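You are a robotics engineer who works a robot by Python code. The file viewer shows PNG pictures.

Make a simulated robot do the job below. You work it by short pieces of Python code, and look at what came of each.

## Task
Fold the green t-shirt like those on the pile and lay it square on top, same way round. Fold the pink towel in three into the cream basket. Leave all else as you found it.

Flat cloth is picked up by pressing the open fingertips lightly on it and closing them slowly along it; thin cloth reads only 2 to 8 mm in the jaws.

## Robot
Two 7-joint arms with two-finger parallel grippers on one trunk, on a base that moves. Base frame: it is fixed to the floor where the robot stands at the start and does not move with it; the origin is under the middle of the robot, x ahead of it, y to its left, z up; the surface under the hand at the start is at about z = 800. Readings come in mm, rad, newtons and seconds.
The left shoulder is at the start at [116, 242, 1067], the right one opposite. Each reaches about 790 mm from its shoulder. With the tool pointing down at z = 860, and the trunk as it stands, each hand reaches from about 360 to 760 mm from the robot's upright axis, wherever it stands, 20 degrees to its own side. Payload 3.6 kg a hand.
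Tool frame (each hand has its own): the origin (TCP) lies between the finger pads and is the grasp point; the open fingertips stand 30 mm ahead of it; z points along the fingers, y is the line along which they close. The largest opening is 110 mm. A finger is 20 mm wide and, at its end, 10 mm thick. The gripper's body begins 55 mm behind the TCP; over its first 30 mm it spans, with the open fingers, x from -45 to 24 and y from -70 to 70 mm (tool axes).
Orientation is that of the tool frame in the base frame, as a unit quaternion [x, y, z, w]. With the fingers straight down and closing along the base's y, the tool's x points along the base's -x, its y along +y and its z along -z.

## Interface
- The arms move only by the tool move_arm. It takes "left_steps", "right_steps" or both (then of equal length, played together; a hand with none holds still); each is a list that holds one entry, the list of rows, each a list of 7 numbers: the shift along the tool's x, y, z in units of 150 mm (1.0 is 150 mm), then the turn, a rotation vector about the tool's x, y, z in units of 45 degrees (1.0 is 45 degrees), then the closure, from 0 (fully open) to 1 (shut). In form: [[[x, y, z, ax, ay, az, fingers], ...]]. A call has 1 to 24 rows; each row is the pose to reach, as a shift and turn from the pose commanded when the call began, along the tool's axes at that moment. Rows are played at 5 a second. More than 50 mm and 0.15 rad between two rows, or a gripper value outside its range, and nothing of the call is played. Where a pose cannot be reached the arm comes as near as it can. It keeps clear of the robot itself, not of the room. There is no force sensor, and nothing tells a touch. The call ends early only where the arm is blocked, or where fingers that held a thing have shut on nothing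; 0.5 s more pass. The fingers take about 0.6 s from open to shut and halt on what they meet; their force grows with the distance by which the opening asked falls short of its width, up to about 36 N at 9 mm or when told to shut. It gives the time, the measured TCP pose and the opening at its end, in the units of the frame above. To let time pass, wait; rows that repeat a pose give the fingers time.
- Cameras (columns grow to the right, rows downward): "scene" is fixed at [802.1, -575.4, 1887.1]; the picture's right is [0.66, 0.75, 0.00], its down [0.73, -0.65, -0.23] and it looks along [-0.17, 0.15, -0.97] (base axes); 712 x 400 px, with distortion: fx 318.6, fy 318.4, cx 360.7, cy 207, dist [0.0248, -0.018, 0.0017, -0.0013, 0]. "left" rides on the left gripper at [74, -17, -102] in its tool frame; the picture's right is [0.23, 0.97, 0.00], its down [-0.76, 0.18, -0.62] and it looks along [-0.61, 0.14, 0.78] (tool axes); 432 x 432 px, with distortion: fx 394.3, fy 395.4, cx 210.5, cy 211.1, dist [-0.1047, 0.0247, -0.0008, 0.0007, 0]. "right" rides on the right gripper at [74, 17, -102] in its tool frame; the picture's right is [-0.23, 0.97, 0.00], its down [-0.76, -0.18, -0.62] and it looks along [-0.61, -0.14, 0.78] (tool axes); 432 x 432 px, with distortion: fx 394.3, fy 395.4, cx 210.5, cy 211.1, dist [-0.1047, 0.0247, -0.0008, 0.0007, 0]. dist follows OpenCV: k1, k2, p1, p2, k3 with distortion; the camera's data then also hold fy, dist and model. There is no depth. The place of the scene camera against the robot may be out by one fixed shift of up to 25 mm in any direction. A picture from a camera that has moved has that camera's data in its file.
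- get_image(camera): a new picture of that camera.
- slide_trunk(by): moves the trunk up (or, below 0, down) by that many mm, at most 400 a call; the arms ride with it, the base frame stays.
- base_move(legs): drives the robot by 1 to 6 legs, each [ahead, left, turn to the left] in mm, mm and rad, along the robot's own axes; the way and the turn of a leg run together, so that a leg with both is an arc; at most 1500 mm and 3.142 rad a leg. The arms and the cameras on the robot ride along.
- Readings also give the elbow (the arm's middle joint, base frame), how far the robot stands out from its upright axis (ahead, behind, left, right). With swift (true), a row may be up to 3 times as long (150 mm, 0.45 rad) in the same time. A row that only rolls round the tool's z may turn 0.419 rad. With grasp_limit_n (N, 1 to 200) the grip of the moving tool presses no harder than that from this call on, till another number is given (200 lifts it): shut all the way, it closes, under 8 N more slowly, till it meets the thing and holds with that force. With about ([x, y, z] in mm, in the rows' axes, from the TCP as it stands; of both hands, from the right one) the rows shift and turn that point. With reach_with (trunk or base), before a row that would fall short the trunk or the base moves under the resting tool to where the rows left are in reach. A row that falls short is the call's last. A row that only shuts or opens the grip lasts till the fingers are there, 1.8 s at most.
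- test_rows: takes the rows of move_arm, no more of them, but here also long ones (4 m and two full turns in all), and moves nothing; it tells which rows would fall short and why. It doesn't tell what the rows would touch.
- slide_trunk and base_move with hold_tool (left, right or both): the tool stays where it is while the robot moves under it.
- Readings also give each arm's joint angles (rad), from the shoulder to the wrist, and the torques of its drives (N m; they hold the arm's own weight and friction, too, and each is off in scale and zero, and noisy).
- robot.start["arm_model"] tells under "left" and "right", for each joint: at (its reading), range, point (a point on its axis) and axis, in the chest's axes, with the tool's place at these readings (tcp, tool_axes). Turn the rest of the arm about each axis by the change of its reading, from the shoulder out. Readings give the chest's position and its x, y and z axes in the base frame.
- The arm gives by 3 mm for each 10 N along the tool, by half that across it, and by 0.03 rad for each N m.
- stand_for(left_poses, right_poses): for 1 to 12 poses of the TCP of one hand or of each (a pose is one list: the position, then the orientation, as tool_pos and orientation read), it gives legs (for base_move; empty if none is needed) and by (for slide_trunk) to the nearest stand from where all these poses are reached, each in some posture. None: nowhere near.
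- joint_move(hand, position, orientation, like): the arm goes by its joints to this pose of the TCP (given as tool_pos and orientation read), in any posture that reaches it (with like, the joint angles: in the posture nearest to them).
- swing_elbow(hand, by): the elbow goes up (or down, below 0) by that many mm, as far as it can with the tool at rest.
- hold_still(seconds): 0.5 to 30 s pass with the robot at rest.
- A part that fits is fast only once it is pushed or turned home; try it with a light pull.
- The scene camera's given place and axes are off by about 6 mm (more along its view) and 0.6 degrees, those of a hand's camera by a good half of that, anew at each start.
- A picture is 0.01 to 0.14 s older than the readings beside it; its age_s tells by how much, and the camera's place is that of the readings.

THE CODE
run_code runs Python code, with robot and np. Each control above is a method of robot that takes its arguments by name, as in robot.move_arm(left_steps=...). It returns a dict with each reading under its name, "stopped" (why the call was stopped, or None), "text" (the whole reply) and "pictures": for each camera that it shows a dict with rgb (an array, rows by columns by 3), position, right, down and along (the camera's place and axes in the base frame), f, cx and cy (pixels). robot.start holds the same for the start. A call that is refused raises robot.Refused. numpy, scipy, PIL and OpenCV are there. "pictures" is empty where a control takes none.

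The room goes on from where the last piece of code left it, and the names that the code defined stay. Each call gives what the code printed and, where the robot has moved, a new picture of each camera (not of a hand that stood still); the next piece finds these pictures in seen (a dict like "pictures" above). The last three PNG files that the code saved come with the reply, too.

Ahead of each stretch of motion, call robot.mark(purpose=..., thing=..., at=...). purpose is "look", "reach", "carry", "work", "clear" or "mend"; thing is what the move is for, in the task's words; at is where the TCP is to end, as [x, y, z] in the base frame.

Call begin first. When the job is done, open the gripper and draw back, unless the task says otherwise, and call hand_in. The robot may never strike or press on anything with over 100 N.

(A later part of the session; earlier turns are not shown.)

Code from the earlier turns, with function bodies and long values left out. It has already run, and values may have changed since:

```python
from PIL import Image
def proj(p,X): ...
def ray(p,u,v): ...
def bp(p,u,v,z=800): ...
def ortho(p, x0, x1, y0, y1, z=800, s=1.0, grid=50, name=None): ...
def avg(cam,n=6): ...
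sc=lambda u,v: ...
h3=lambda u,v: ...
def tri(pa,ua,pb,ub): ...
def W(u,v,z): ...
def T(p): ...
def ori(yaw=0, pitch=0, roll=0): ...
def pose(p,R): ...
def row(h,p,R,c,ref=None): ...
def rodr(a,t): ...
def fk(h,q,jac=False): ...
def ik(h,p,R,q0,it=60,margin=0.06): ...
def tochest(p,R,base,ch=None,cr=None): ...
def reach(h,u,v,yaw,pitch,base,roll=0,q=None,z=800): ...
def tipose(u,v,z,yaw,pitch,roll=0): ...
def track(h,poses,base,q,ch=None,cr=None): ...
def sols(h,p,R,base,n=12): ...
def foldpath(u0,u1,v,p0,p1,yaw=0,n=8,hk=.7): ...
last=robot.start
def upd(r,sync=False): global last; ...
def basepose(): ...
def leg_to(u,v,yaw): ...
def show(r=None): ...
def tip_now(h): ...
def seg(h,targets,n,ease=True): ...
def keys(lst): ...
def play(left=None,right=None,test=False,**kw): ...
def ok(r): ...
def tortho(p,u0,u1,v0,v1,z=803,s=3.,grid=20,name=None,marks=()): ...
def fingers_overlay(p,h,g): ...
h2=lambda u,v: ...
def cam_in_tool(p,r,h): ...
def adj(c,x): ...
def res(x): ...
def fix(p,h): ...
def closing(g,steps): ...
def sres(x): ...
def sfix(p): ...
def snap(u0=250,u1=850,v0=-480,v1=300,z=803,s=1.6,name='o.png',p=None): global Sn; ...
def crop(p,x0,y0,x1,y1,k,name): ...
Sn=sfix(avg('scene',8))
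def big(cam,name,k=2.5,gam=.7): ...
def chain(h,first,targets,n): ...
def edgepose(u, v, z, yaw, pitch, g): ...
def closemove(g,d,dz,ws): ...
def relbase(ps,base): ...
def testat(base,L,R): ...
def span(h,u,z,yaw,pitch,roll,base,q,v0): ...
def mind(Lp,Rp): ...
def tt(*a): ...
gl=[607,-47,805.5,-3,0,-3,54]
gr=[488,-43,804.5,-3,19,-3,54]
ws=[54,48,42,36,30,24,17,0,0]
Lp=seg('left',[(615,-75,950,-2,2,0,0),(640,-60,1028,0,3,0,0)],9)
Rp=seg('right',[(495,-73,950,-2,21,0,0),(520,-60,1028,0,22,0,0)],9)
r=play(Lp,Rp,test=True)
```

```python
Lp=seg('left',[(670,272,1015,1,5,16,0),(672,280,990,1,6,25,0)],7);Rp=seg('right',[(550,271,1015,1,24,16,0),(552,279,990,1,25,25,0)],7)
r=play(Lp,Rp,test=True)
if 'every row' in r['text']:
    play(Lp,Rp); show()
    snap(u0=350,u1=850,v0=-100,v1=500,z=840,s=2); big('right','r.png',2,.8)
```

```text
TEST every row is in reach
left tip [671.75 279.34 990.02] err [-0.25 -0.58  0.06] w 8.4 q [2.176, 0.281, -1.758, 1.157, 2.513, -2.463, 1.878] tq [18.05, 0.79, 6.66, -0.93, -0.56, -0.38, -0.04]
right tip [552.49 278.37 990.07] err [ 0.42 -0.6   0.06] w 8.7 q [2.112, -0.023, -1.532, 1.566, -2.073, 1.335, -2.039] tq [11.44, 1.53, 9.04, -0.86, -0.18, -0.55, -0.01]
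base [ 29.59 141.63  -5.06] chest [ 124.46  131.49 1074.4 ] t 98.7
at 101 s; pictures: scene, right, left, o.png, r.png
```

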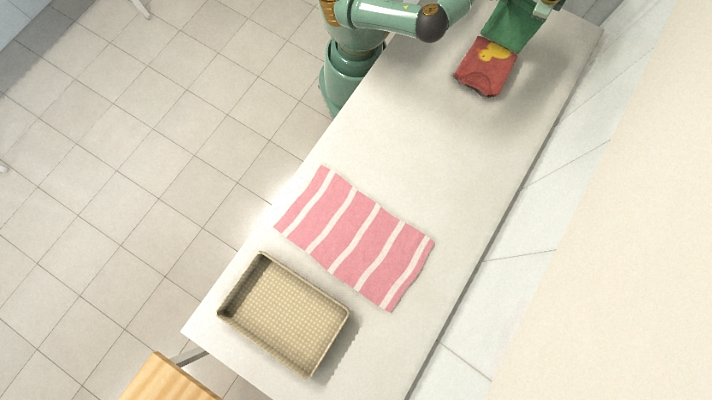

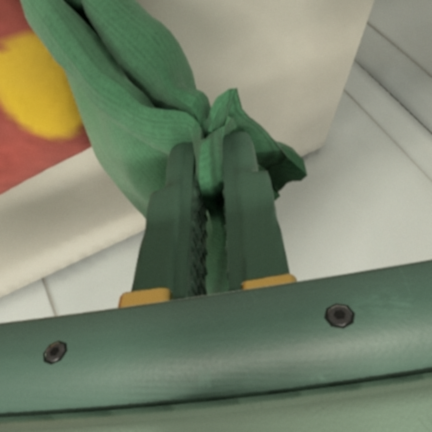

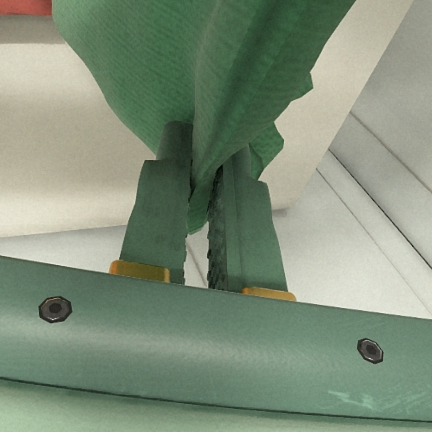

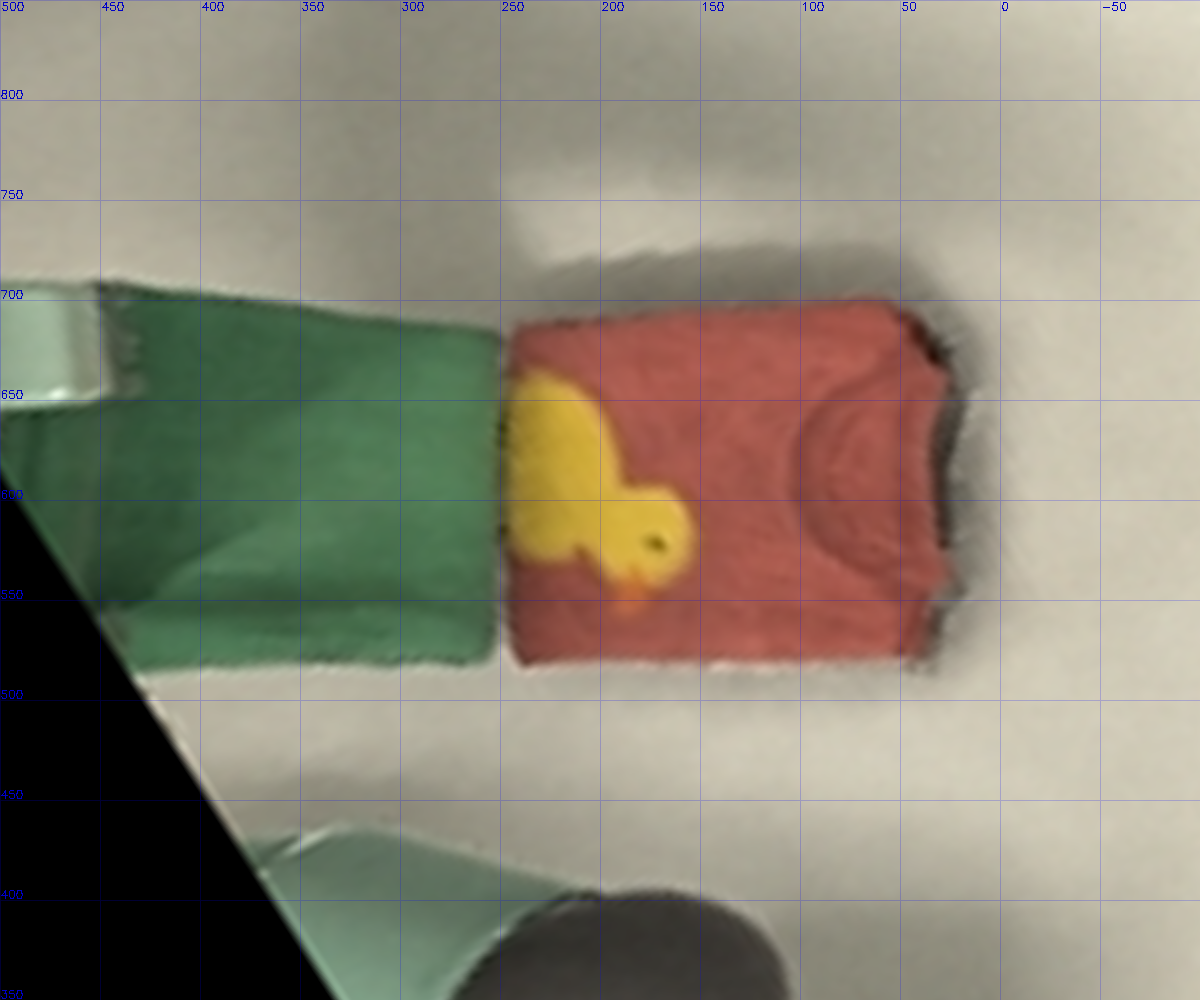

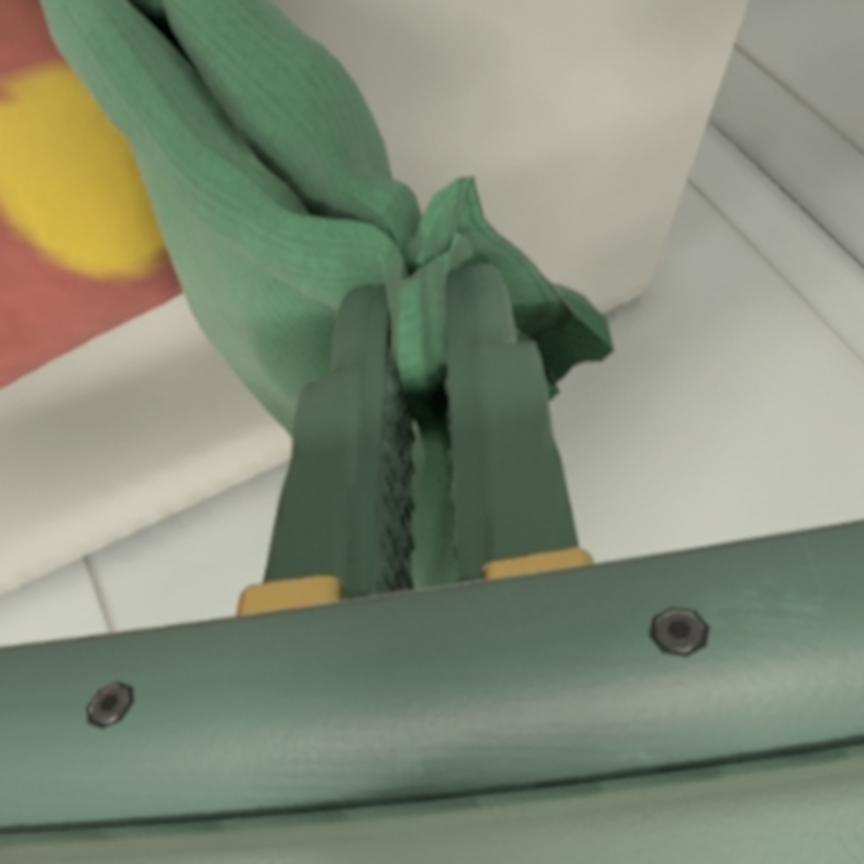

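```python
for ro,pl in ((25,8),(20,8),(16,8)):
    Lp=seg('left',[(672,274,976,1,6,25,0),(671,228,955,1,7,25,0),(669,172,920,1,pl,(25+ro)/2,0),(668,128,884,1,pl,ro,0)],13)
    Rp=seg('right',[(552,273,976,1,25,25,0),(551,227,955,1,26,25,0),(549,171,920,1,pl+19,(25+ro)/2,0),(548,127,884,1,pl+19,ro,0)],13)
    r=play(Lp,Rp,test=True)
    if 'every row' in r['text']:
        print(ro);play(Lp,Rp); show()
        snap(u0=350,u1=850,v0=-100,v1=500,z=850,s=2); big('right','r.png',2,.8); break
```

```text
TEST every row is in reach
25
left tip [667.98 126.65 883.69] err [-0.11 -1.36 -0.32] w 8.4 q [1.936, -0.194, -1.754, 0.707, 2.246, -2.264, 1.81] tq [18.68, 1.36, 4.5, -0.55, -0.66, -0.28, -0.05]
right tip [547.94 125.91 884.1 ] err [ 0.04 -1.05  0.17] w 8.7 q [1.937, 0.463, -1.696, 2.03, -2.286, 1.155, -1.95] tq [11.06, 0.38, 8.36, -0.13, -0.15, -0.71, 0.0]
base [ 29.59 141.63  -5.06] chest [ 124.63  131.34 1074.3 ] t 104.0
at 104 s; pictures: scene, right, left, o.png, r.png
```

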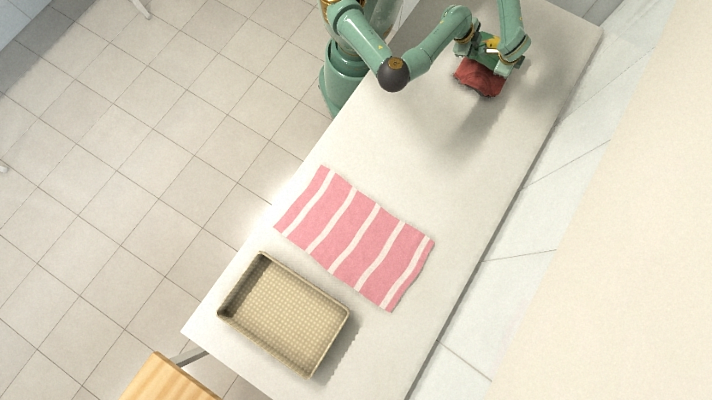

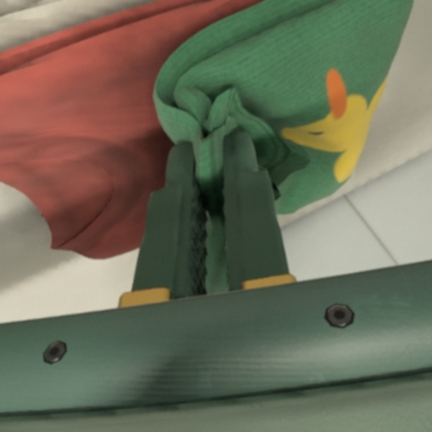

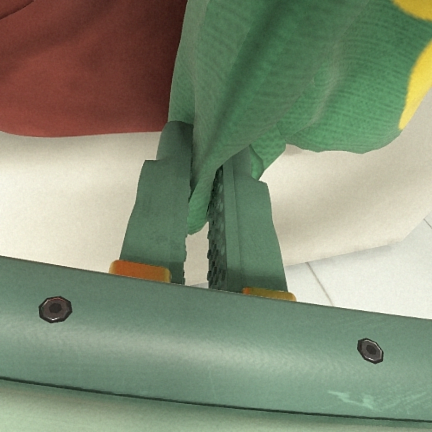

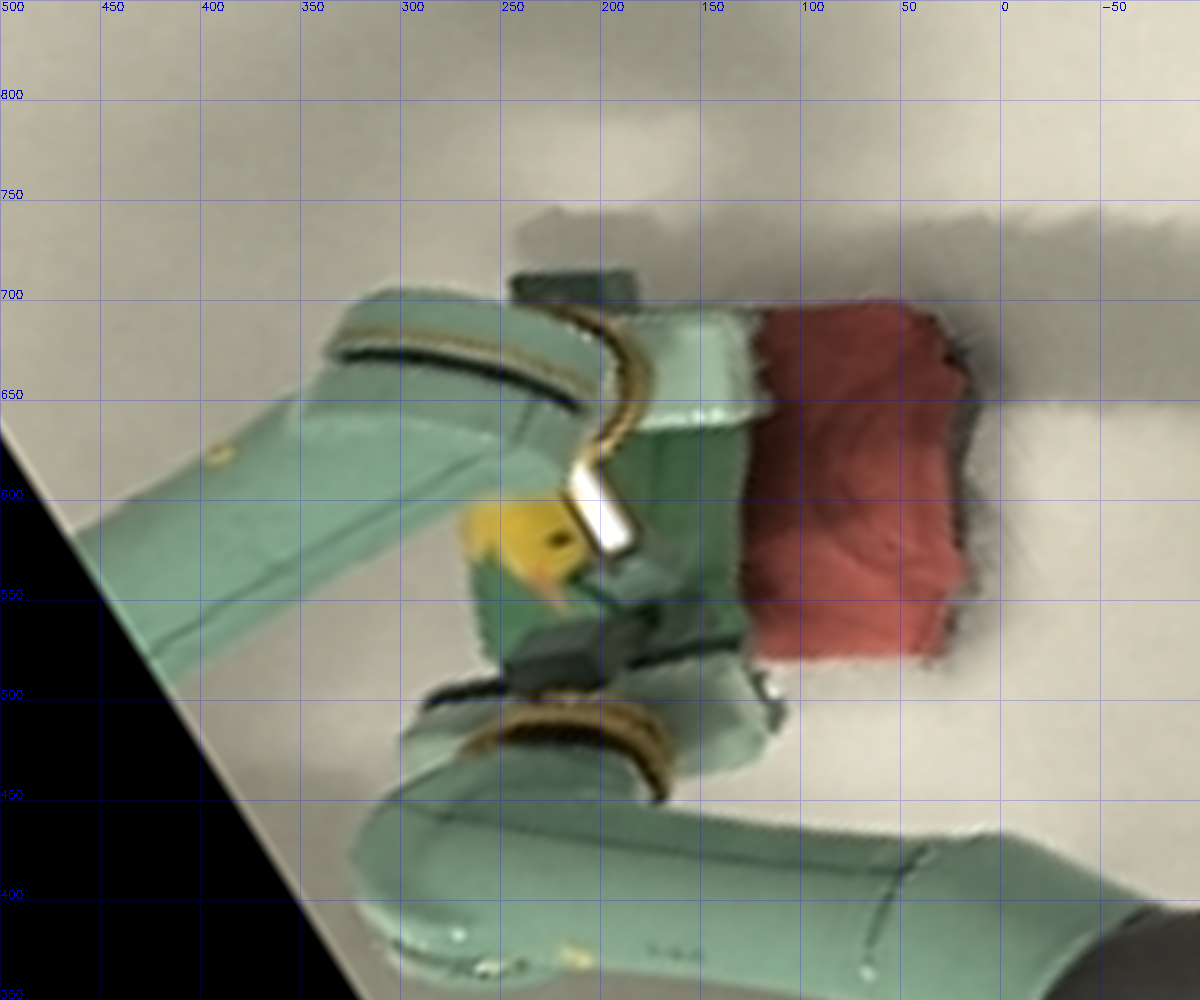

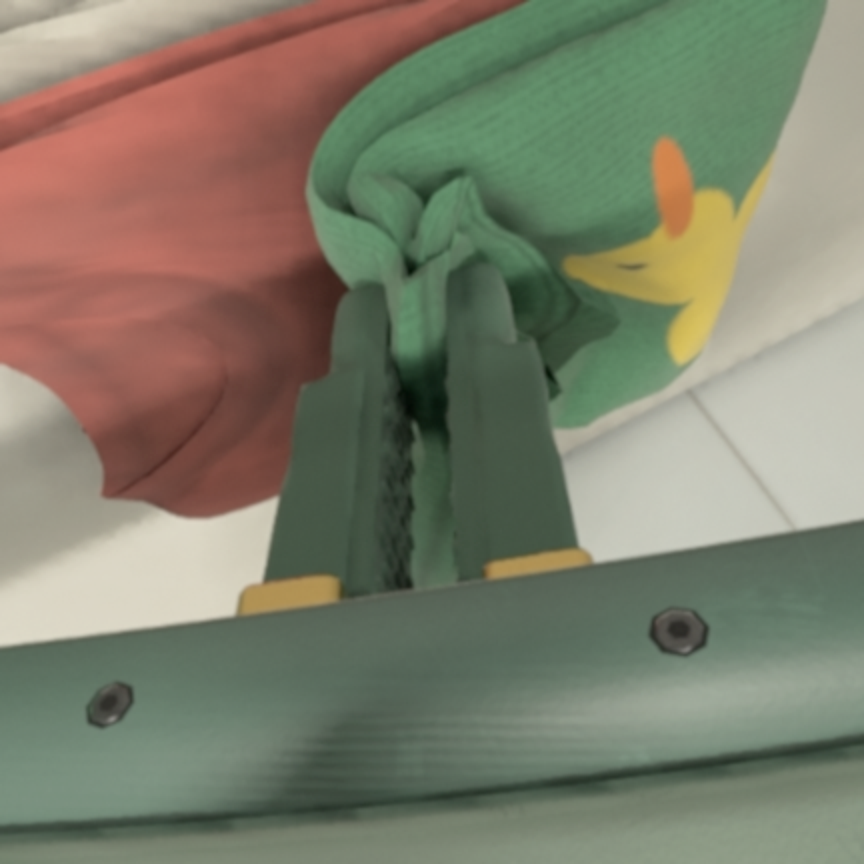

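```python
robot.mark(purpose='clear',thing='green t-shirt (on the pile)',at=list(W(660,-10,950)))
Lp=keys([(668,125,882,1,8,22,0),(668,122,880,1,8,18,24),(668,117,878,1,7,13,46)])
Rp=keys([(548,124,882,1,27,22,0),(548,121,880,1,27,18,24),(548,116,878,1,26,13,46)])
Lp=chain('left',Lp,[(668,85,875,1,6,3,42),(668,45,872,1,5,-6,30),(668,12,876,1,5,-10,22),(660,-10,925,0,5,-6,36)],14)
Rp=chain('right',Rp,[(548,84,875,1,24,3,42),(548,44,872,1,23,-6,30),(548,11,876,1,23,-10,22),(520,-20,925,0,20,-6,36)],14)
r=play(Lp,Rp,test=True)
if 'every row' in r['text']:
    play(Lp,Rp); show()
    snap(u0=350,u1=850,v0=-100,v1=500,z=860,s=2); crop(Sn,410,0,580,150,7,'s.png')
```

```text
TEST every row is in reach
left tip [659.72 -10.76 924.87] err [-0.27 -0.86 -0.12] w 35.7 q [1.951, -0.37, -1.4, 0.387, 2.114, -1.925, 1.471] tq [18.49, 0.85, 3.3, 0.88, -0.1, 0.08, -0.11]
right tip [519.76 -20.77 924.66] err [-0.16 -0.59 -0.34] w 36.3 q [2.328, 0.531, -1.887, 2.105, -2.096, 1.649, -2.159] tq [9.21, -0.47, 7.27, -2.54, -0.28, -0.04, 0.04]
base [ 29.56 141.54  -5.06] chest [ 124.66  131.43 1073.6 ] t 108.1
at 108 s; pictures: scene, right, left, o.png, s.png
```

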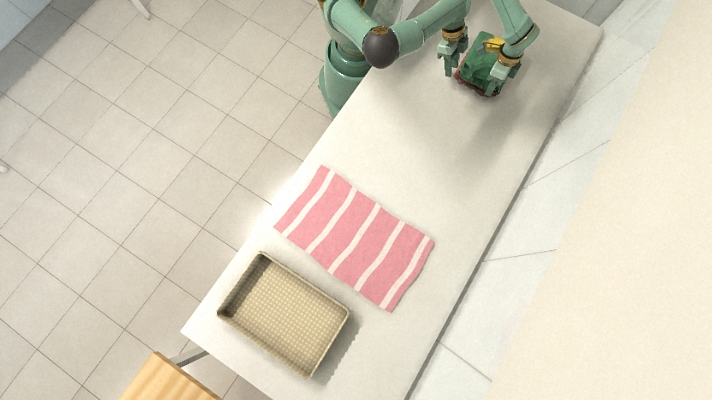

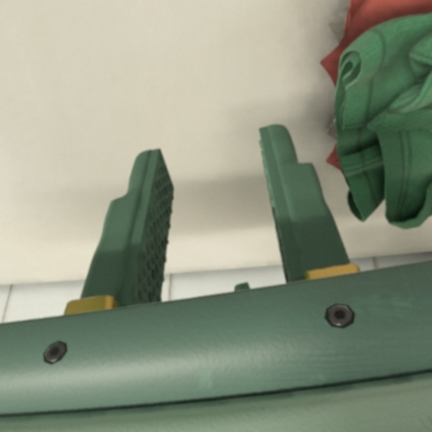

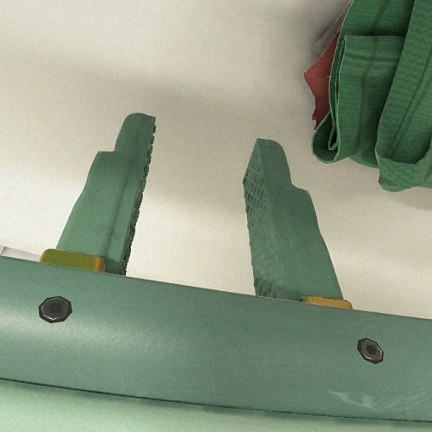

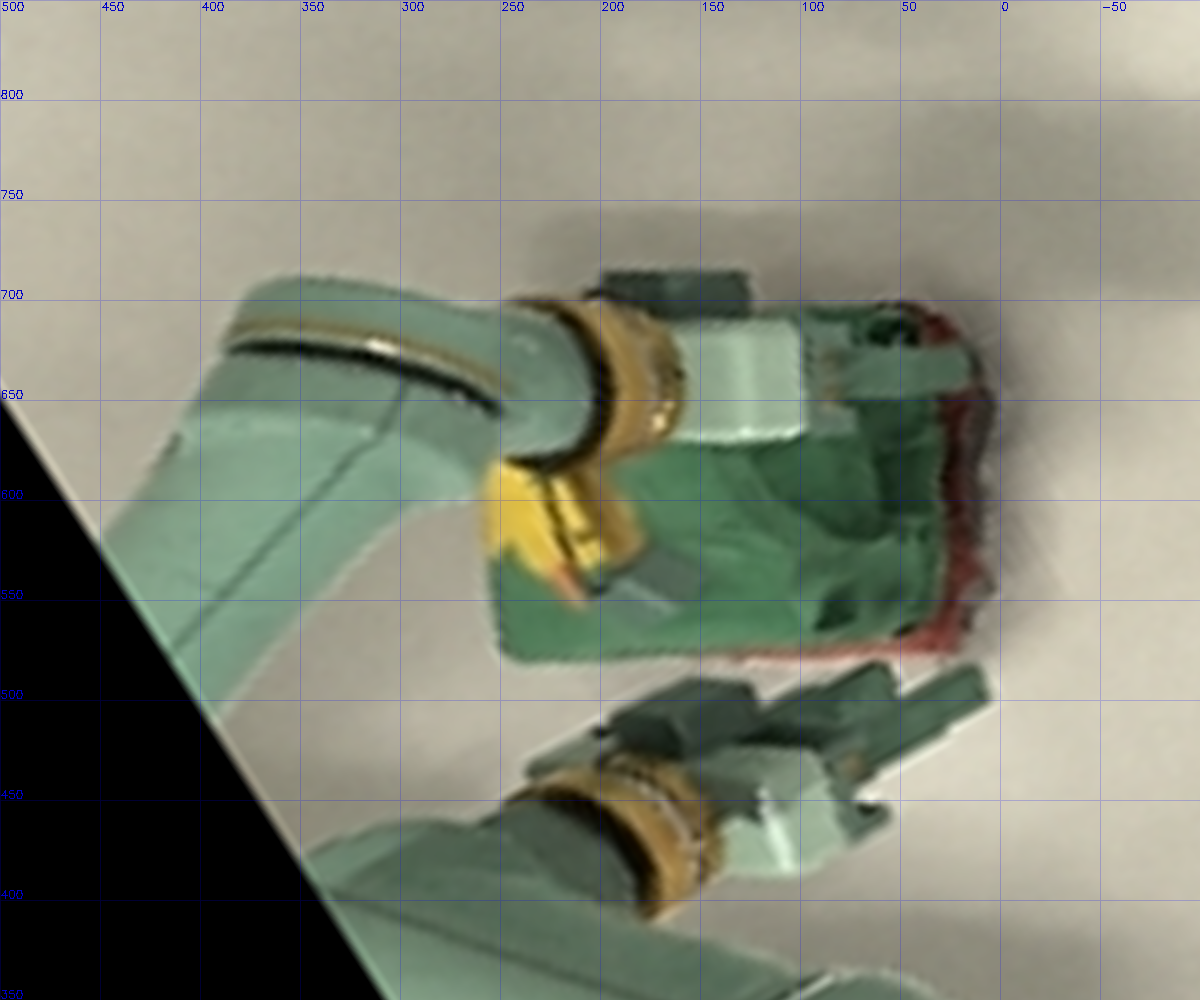

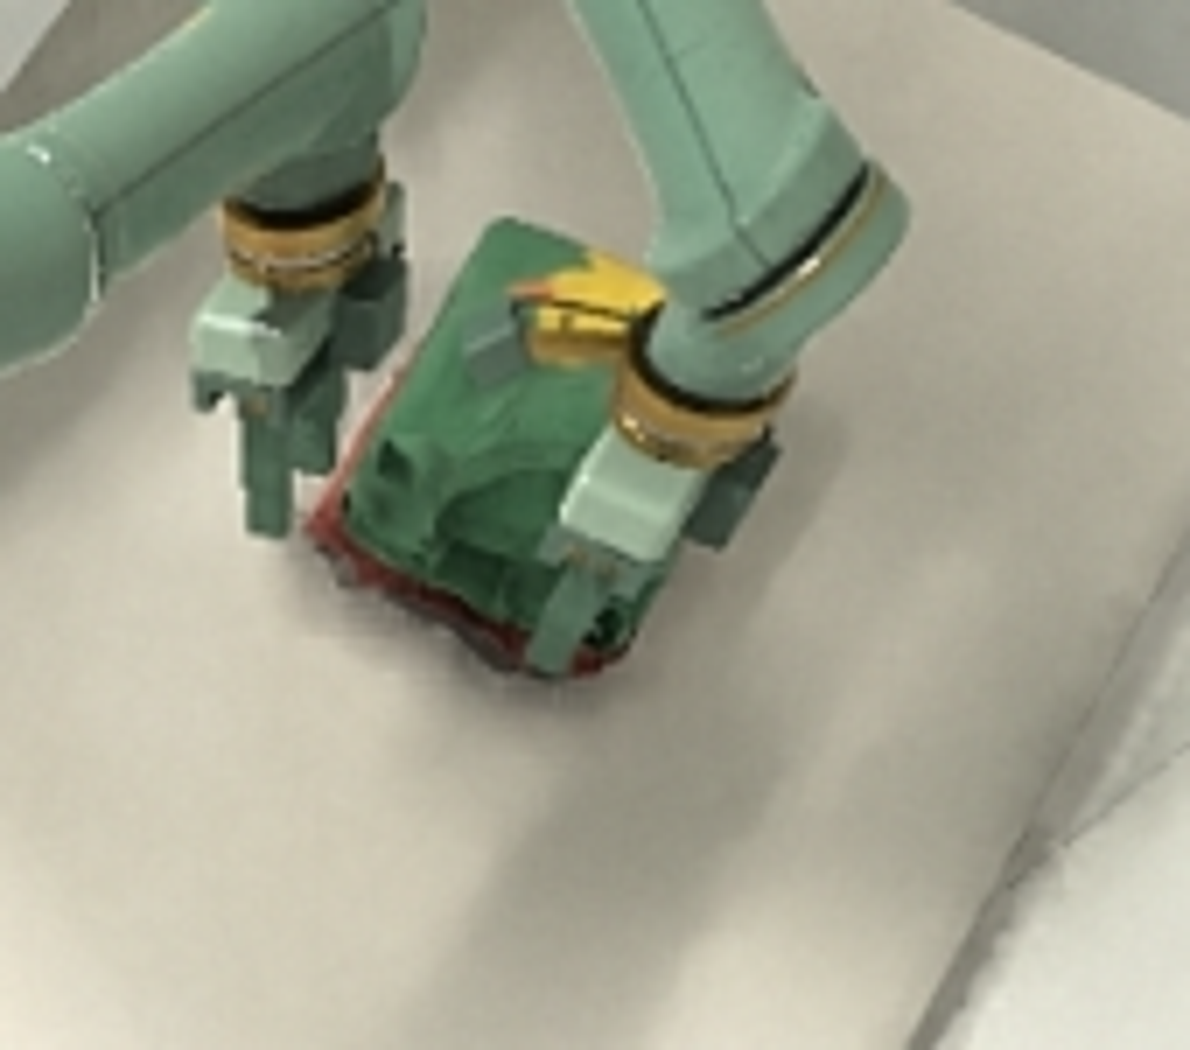

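```python
l9=big('left','l.png',3,.7);r9=big('right','r.png',3,.7)
Sn=sfix(avg('scene',8)); im=tortho(Sn,490,730,-10,280,z=870,s=4,grid=20); Image.fromarray((255*(im/255.)**.7).astype(np.uint8)).save('o.png')
```

```text
at 108 s; pictures: l.png, r.png, o.png
```

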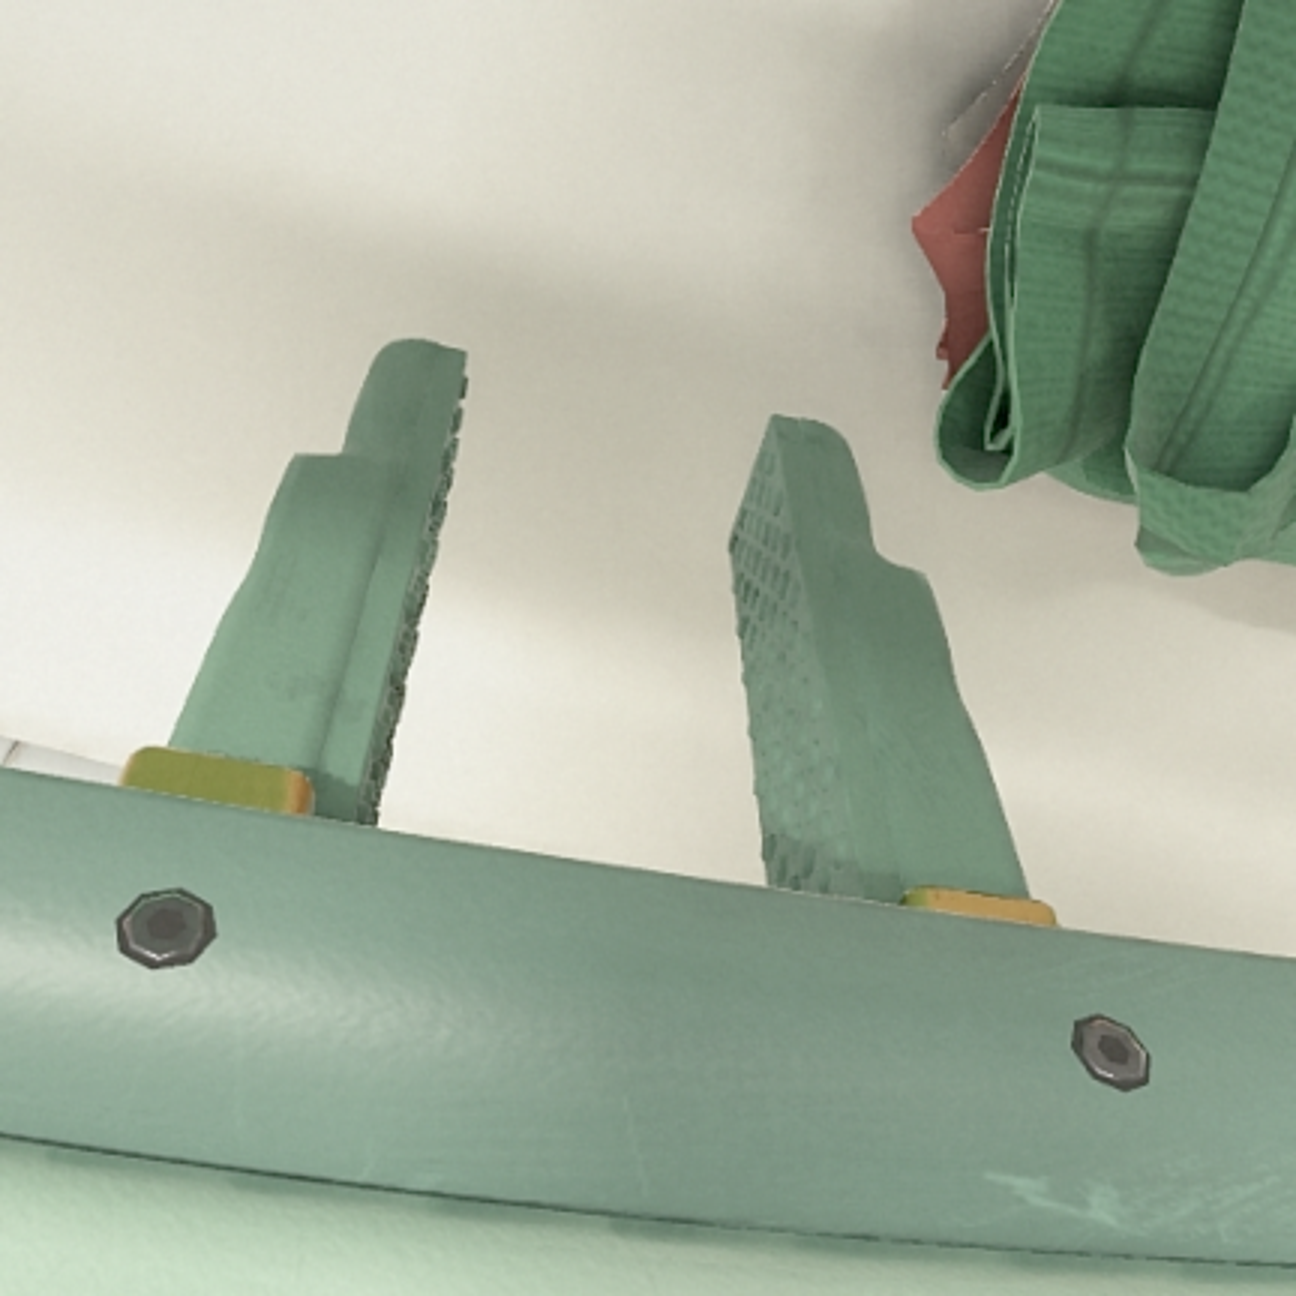

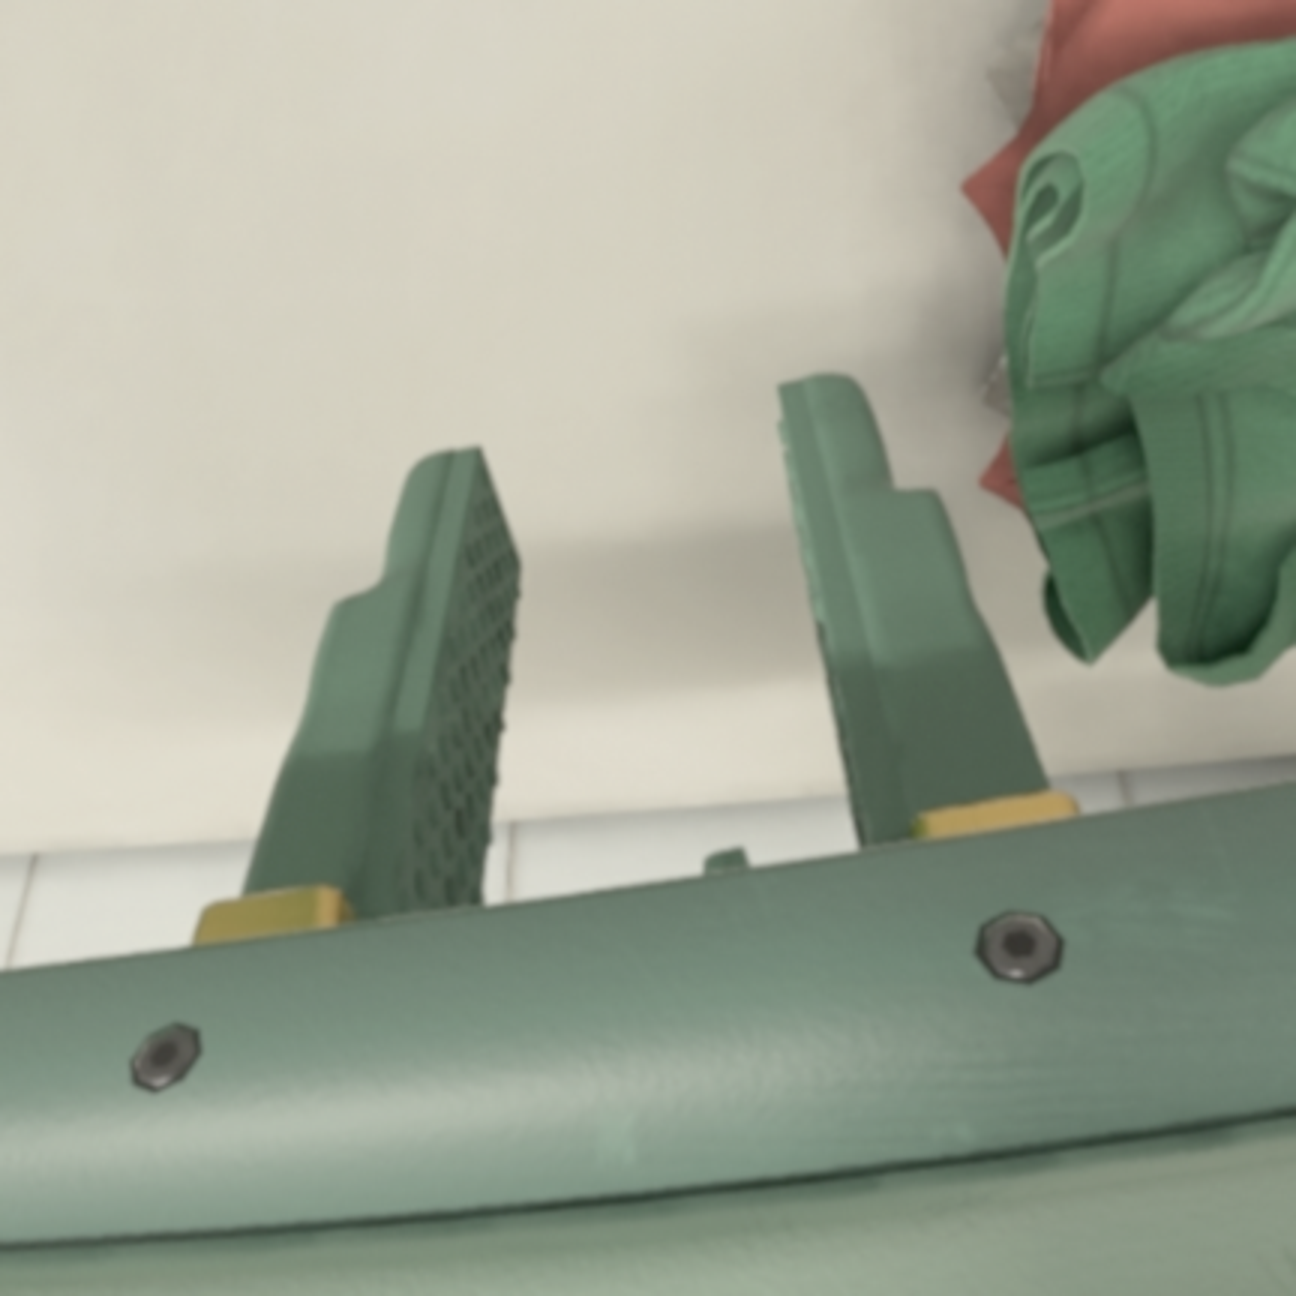

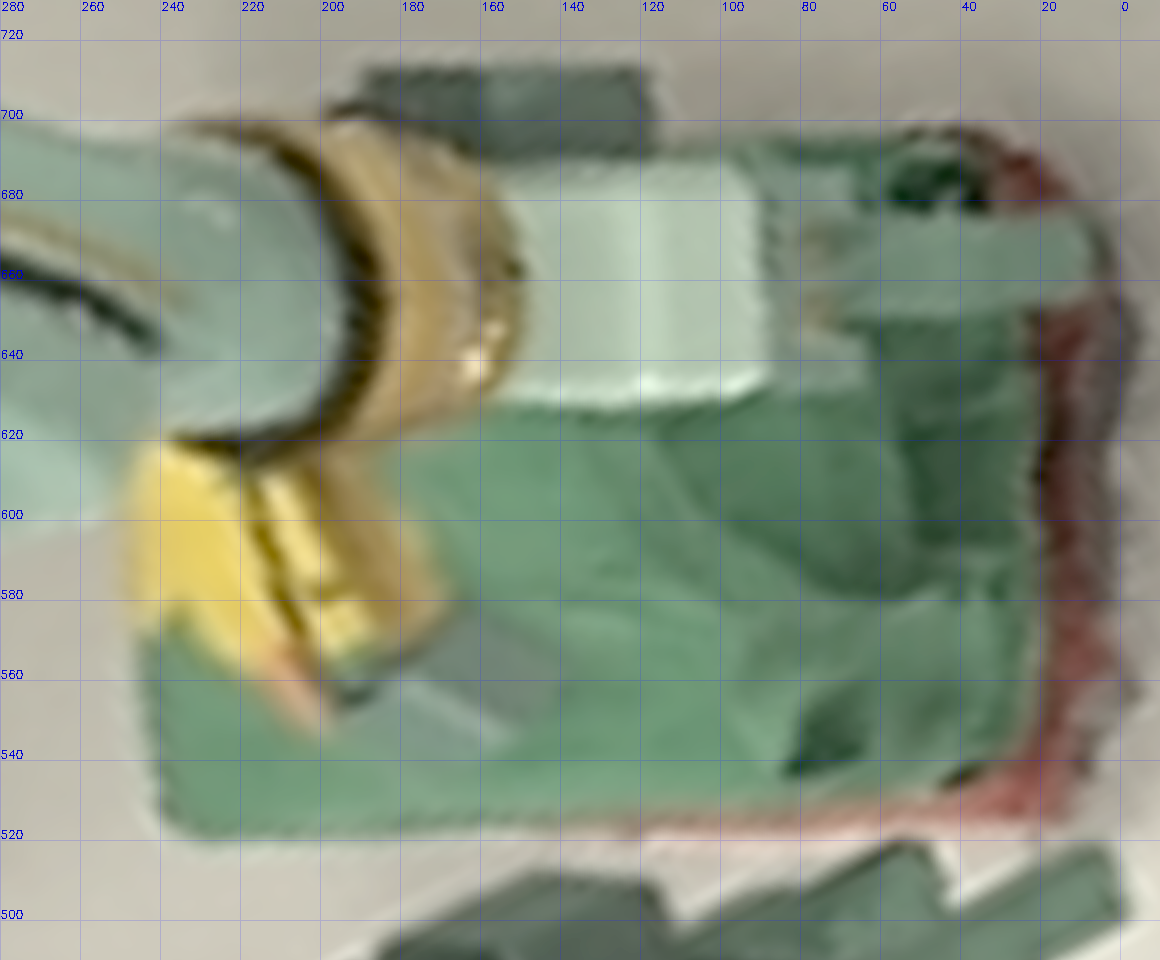

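```python
robot.mark(purpose='look',thing='green t-shirt (on the pile)',at=list(W(545,120,985)))
Lp=seg('left',[(625,60,950,0,3,-2,30),(545,125,955,0,0,0,20)],9)
Rp=seg('right',[(490,-110,935,0,12,0,36)],9)
r=play(Lp,Rp,test=True)
if 'every row' in r['text']:
    play(Lp,Rp); show()
    l10=big('left','l.png',3,.8)
    Sn=sfix(avg('scene',8)); im=tortho(Sn,490,730,-10,280,z=865,s=4,grid=20); Image.fromarray((255*(im/255.)**.8).astype(np.uint8)).save('o.png')
    tortho(l10,490,730,-10,280,z=865,s=4,grid=20,name='h.png')
```

```text
TEST every row is in reach
left tip [545.43 124.51 955.3 ] err [ 0.25 -0.47  0.3 ] w 21.0 q [2.054, 0.279, -1.506, 1.58, 2.48, -2.084, 2.114] tq [16.44, 0.23, 7.55, -0.8, 0.02, -0.06, -0.15]
right tip [ 489.42 -110.65  935.25] err [-0.55 -0.68  0.26] w 36.3 q [2.381, 0.906, -1.909, 2.171, -1.932, 1.648, -2.505] tq [9.26, -1.3, 7.51, -1.41, -0.23, -0.08, 0.08]
base [ 29.59 141.63  -5.06] chest [ 124.52  131.68 1073.6 ] t 110.3
at 110 s; pictures: scene, right, left, l.png, o.png, h.png
```

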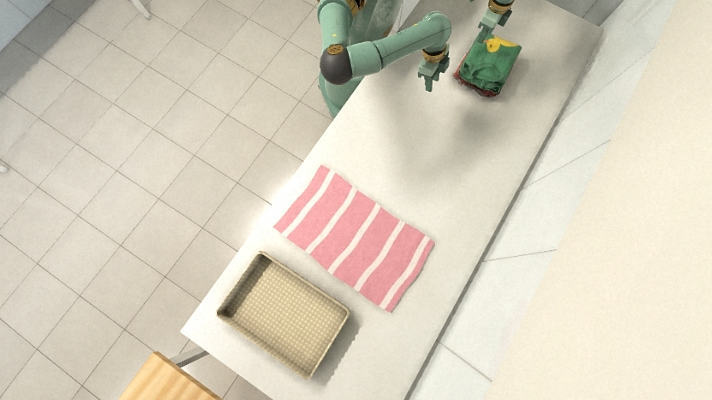

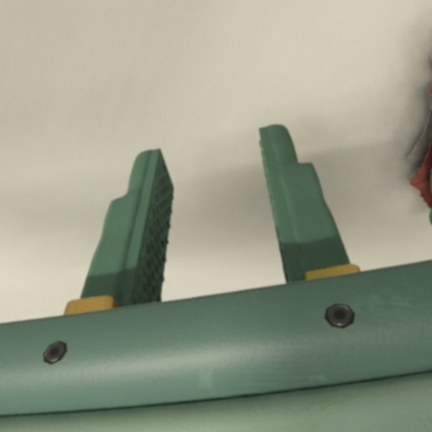

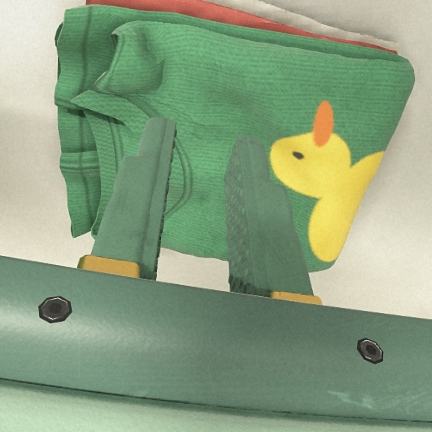

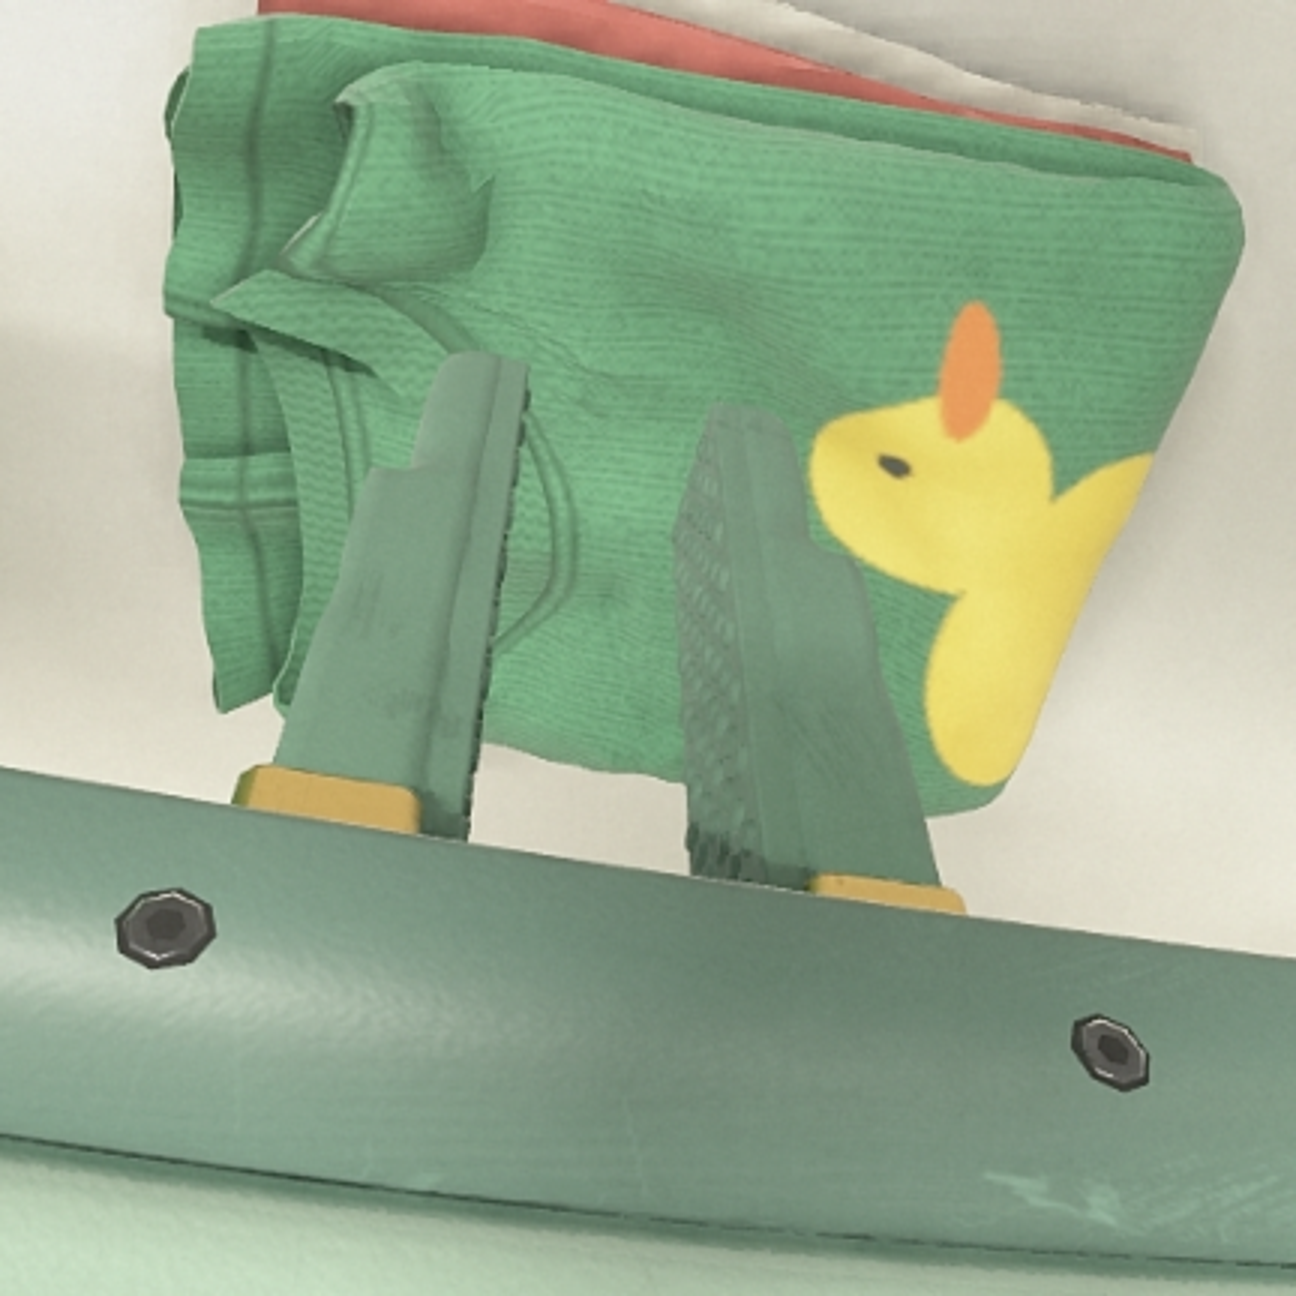

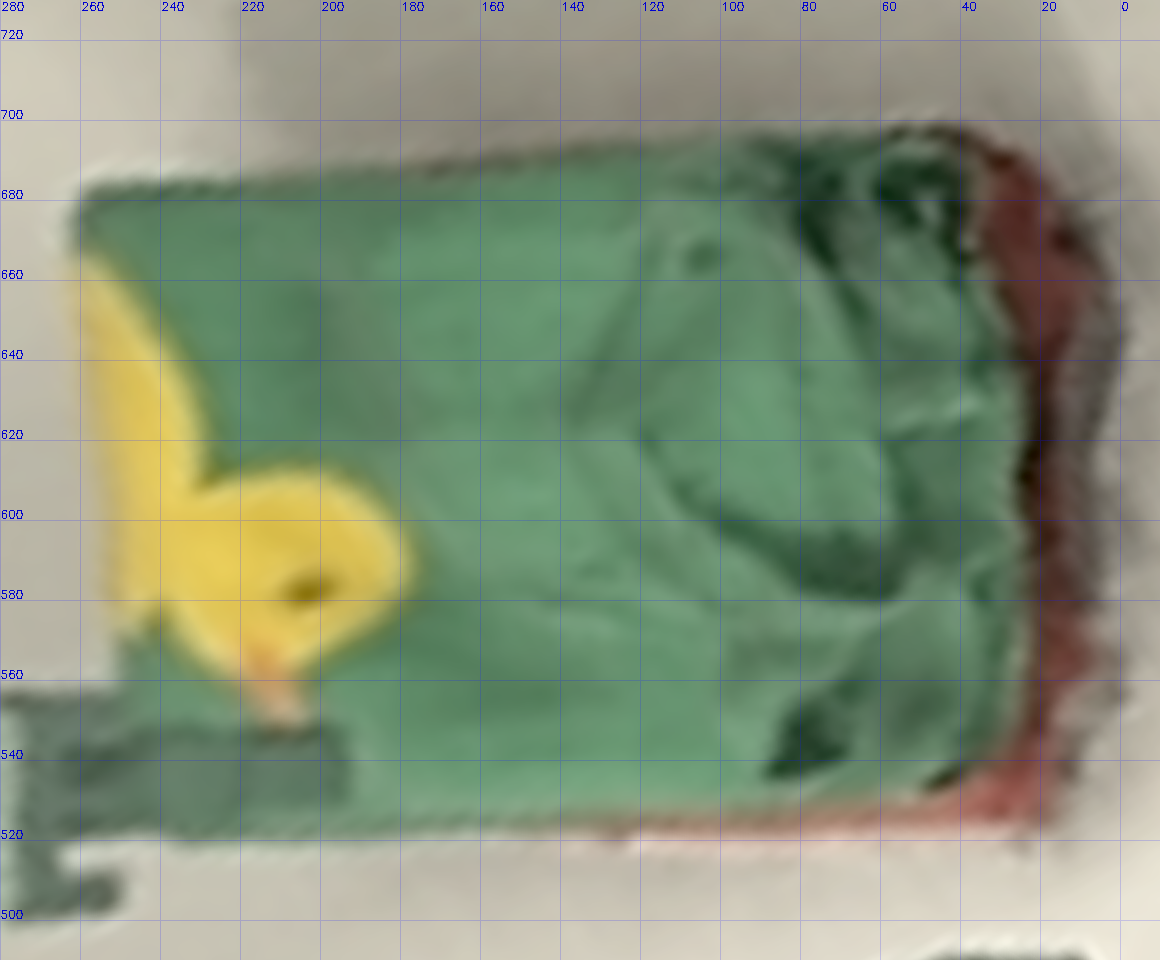

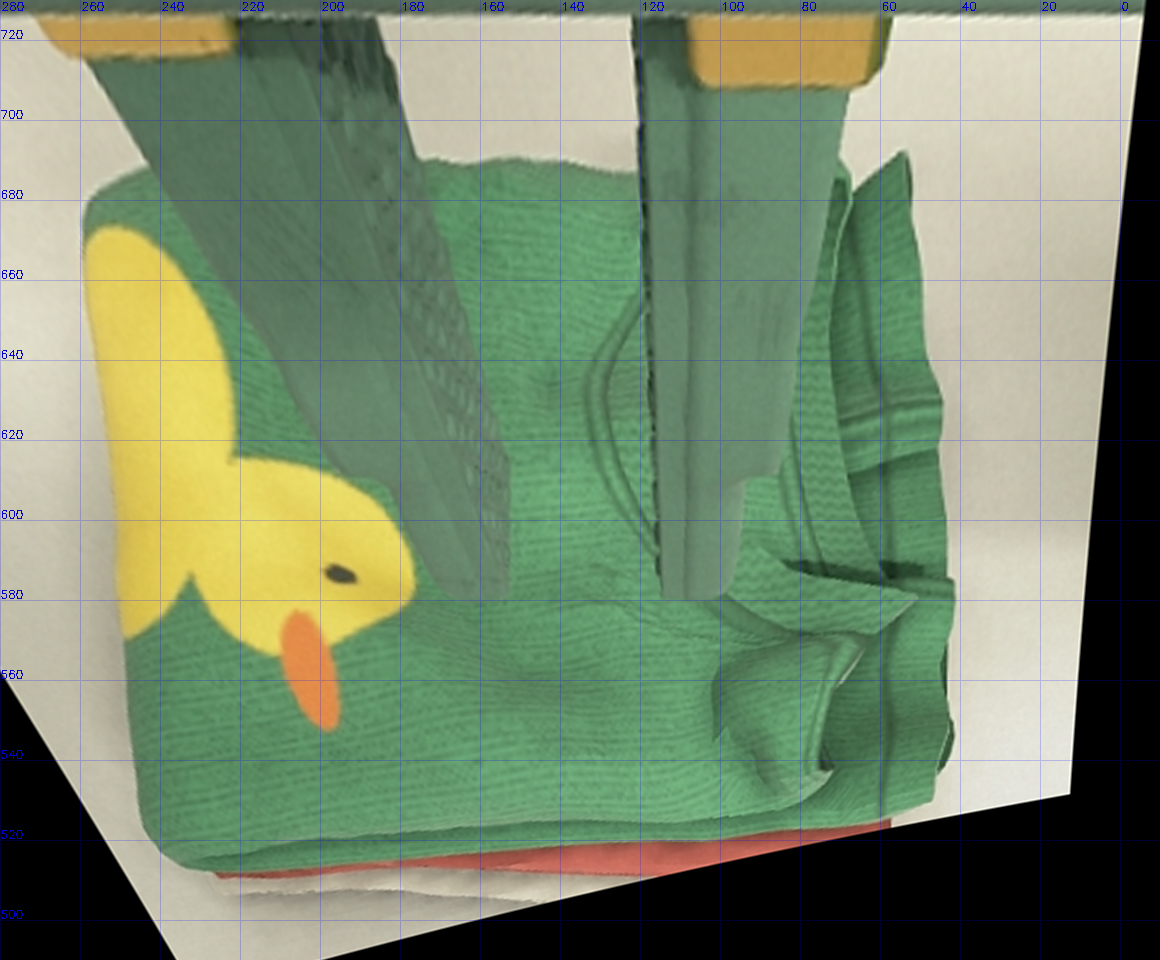

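```python
robot.mark(purpose='work',thing='green t-shirt (smooth shoulders on the pile)',at=list(W(674,74,886)))
Lp=seg('left',[(650,108,935,0,0,0,16),(674,100,905,0,0,0,14)],7); Lp=Lp+[Lp[-1]]*2
Rp=seg('right',[(505,-20,930,0,19,0,20),(550,96,905,0,20,0,14)],9)
Lp=chain('left',Lp,[(674,98,872,0,0,0,14),(674,86,860,0,0,0,14),(674,76,854,0,0,0,14)],7)
Rp=chain('right',Rp,[(550,94,872,0,20,0,14),(550,82,861,0,20,0,14),(550,72,855,0,20,0,14)],7)
Lp=chain('left',Lp,[(674,72,880,0,0,0,14),(660,20,935,0,3,0,30)],6)
Rp=chain('right',Rp,[(550,68,880,0,20,0,14),(515,0,935,0,20,0,30)],6)
r=play(Lp,Rp,test=True)
if 'every row' in r['text']:
    play(Lp,Rp); show()
    big('left','l.png',2,.8);big('right','r.png',2,.8)
    Sn=sfix(avg('scene',6)); im=tortho(Sn,490,730,-10,280,z=865,s=4,grid=20); Image.fromarray((255*(im/255.)**.8).astype(np.uint8)).save('o.png')
```

```text
TEST every row is in reach
left tip [659.8   19.51 934.55] err [-0.28 -0.56 -0.46] w 30.0 q [1.988, -0.429, -1.37, 0.222, 2.133, -2.087, 1.45] tq [17.76, 1.69, 1.96, 1.47, -0.1, 0.0, -0.07]
right tip [514.42  -0.86 934.58] err [-0.5  -0.71 -0.39] w 30.3 q [2.325, 0.557, -1.836, 2.122, -2.035, 1.573, -2.138] tq [9.49, 0.0, 7.42, -2.1, -0.32, -0.04, 0.03]
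base [ 29.56 141.54  -5.06] chest [ 125.16  131.39 1072.3 ] t 115.6
at 116 s; pictures: scene, right, left, l.png, r.png, o.png
```

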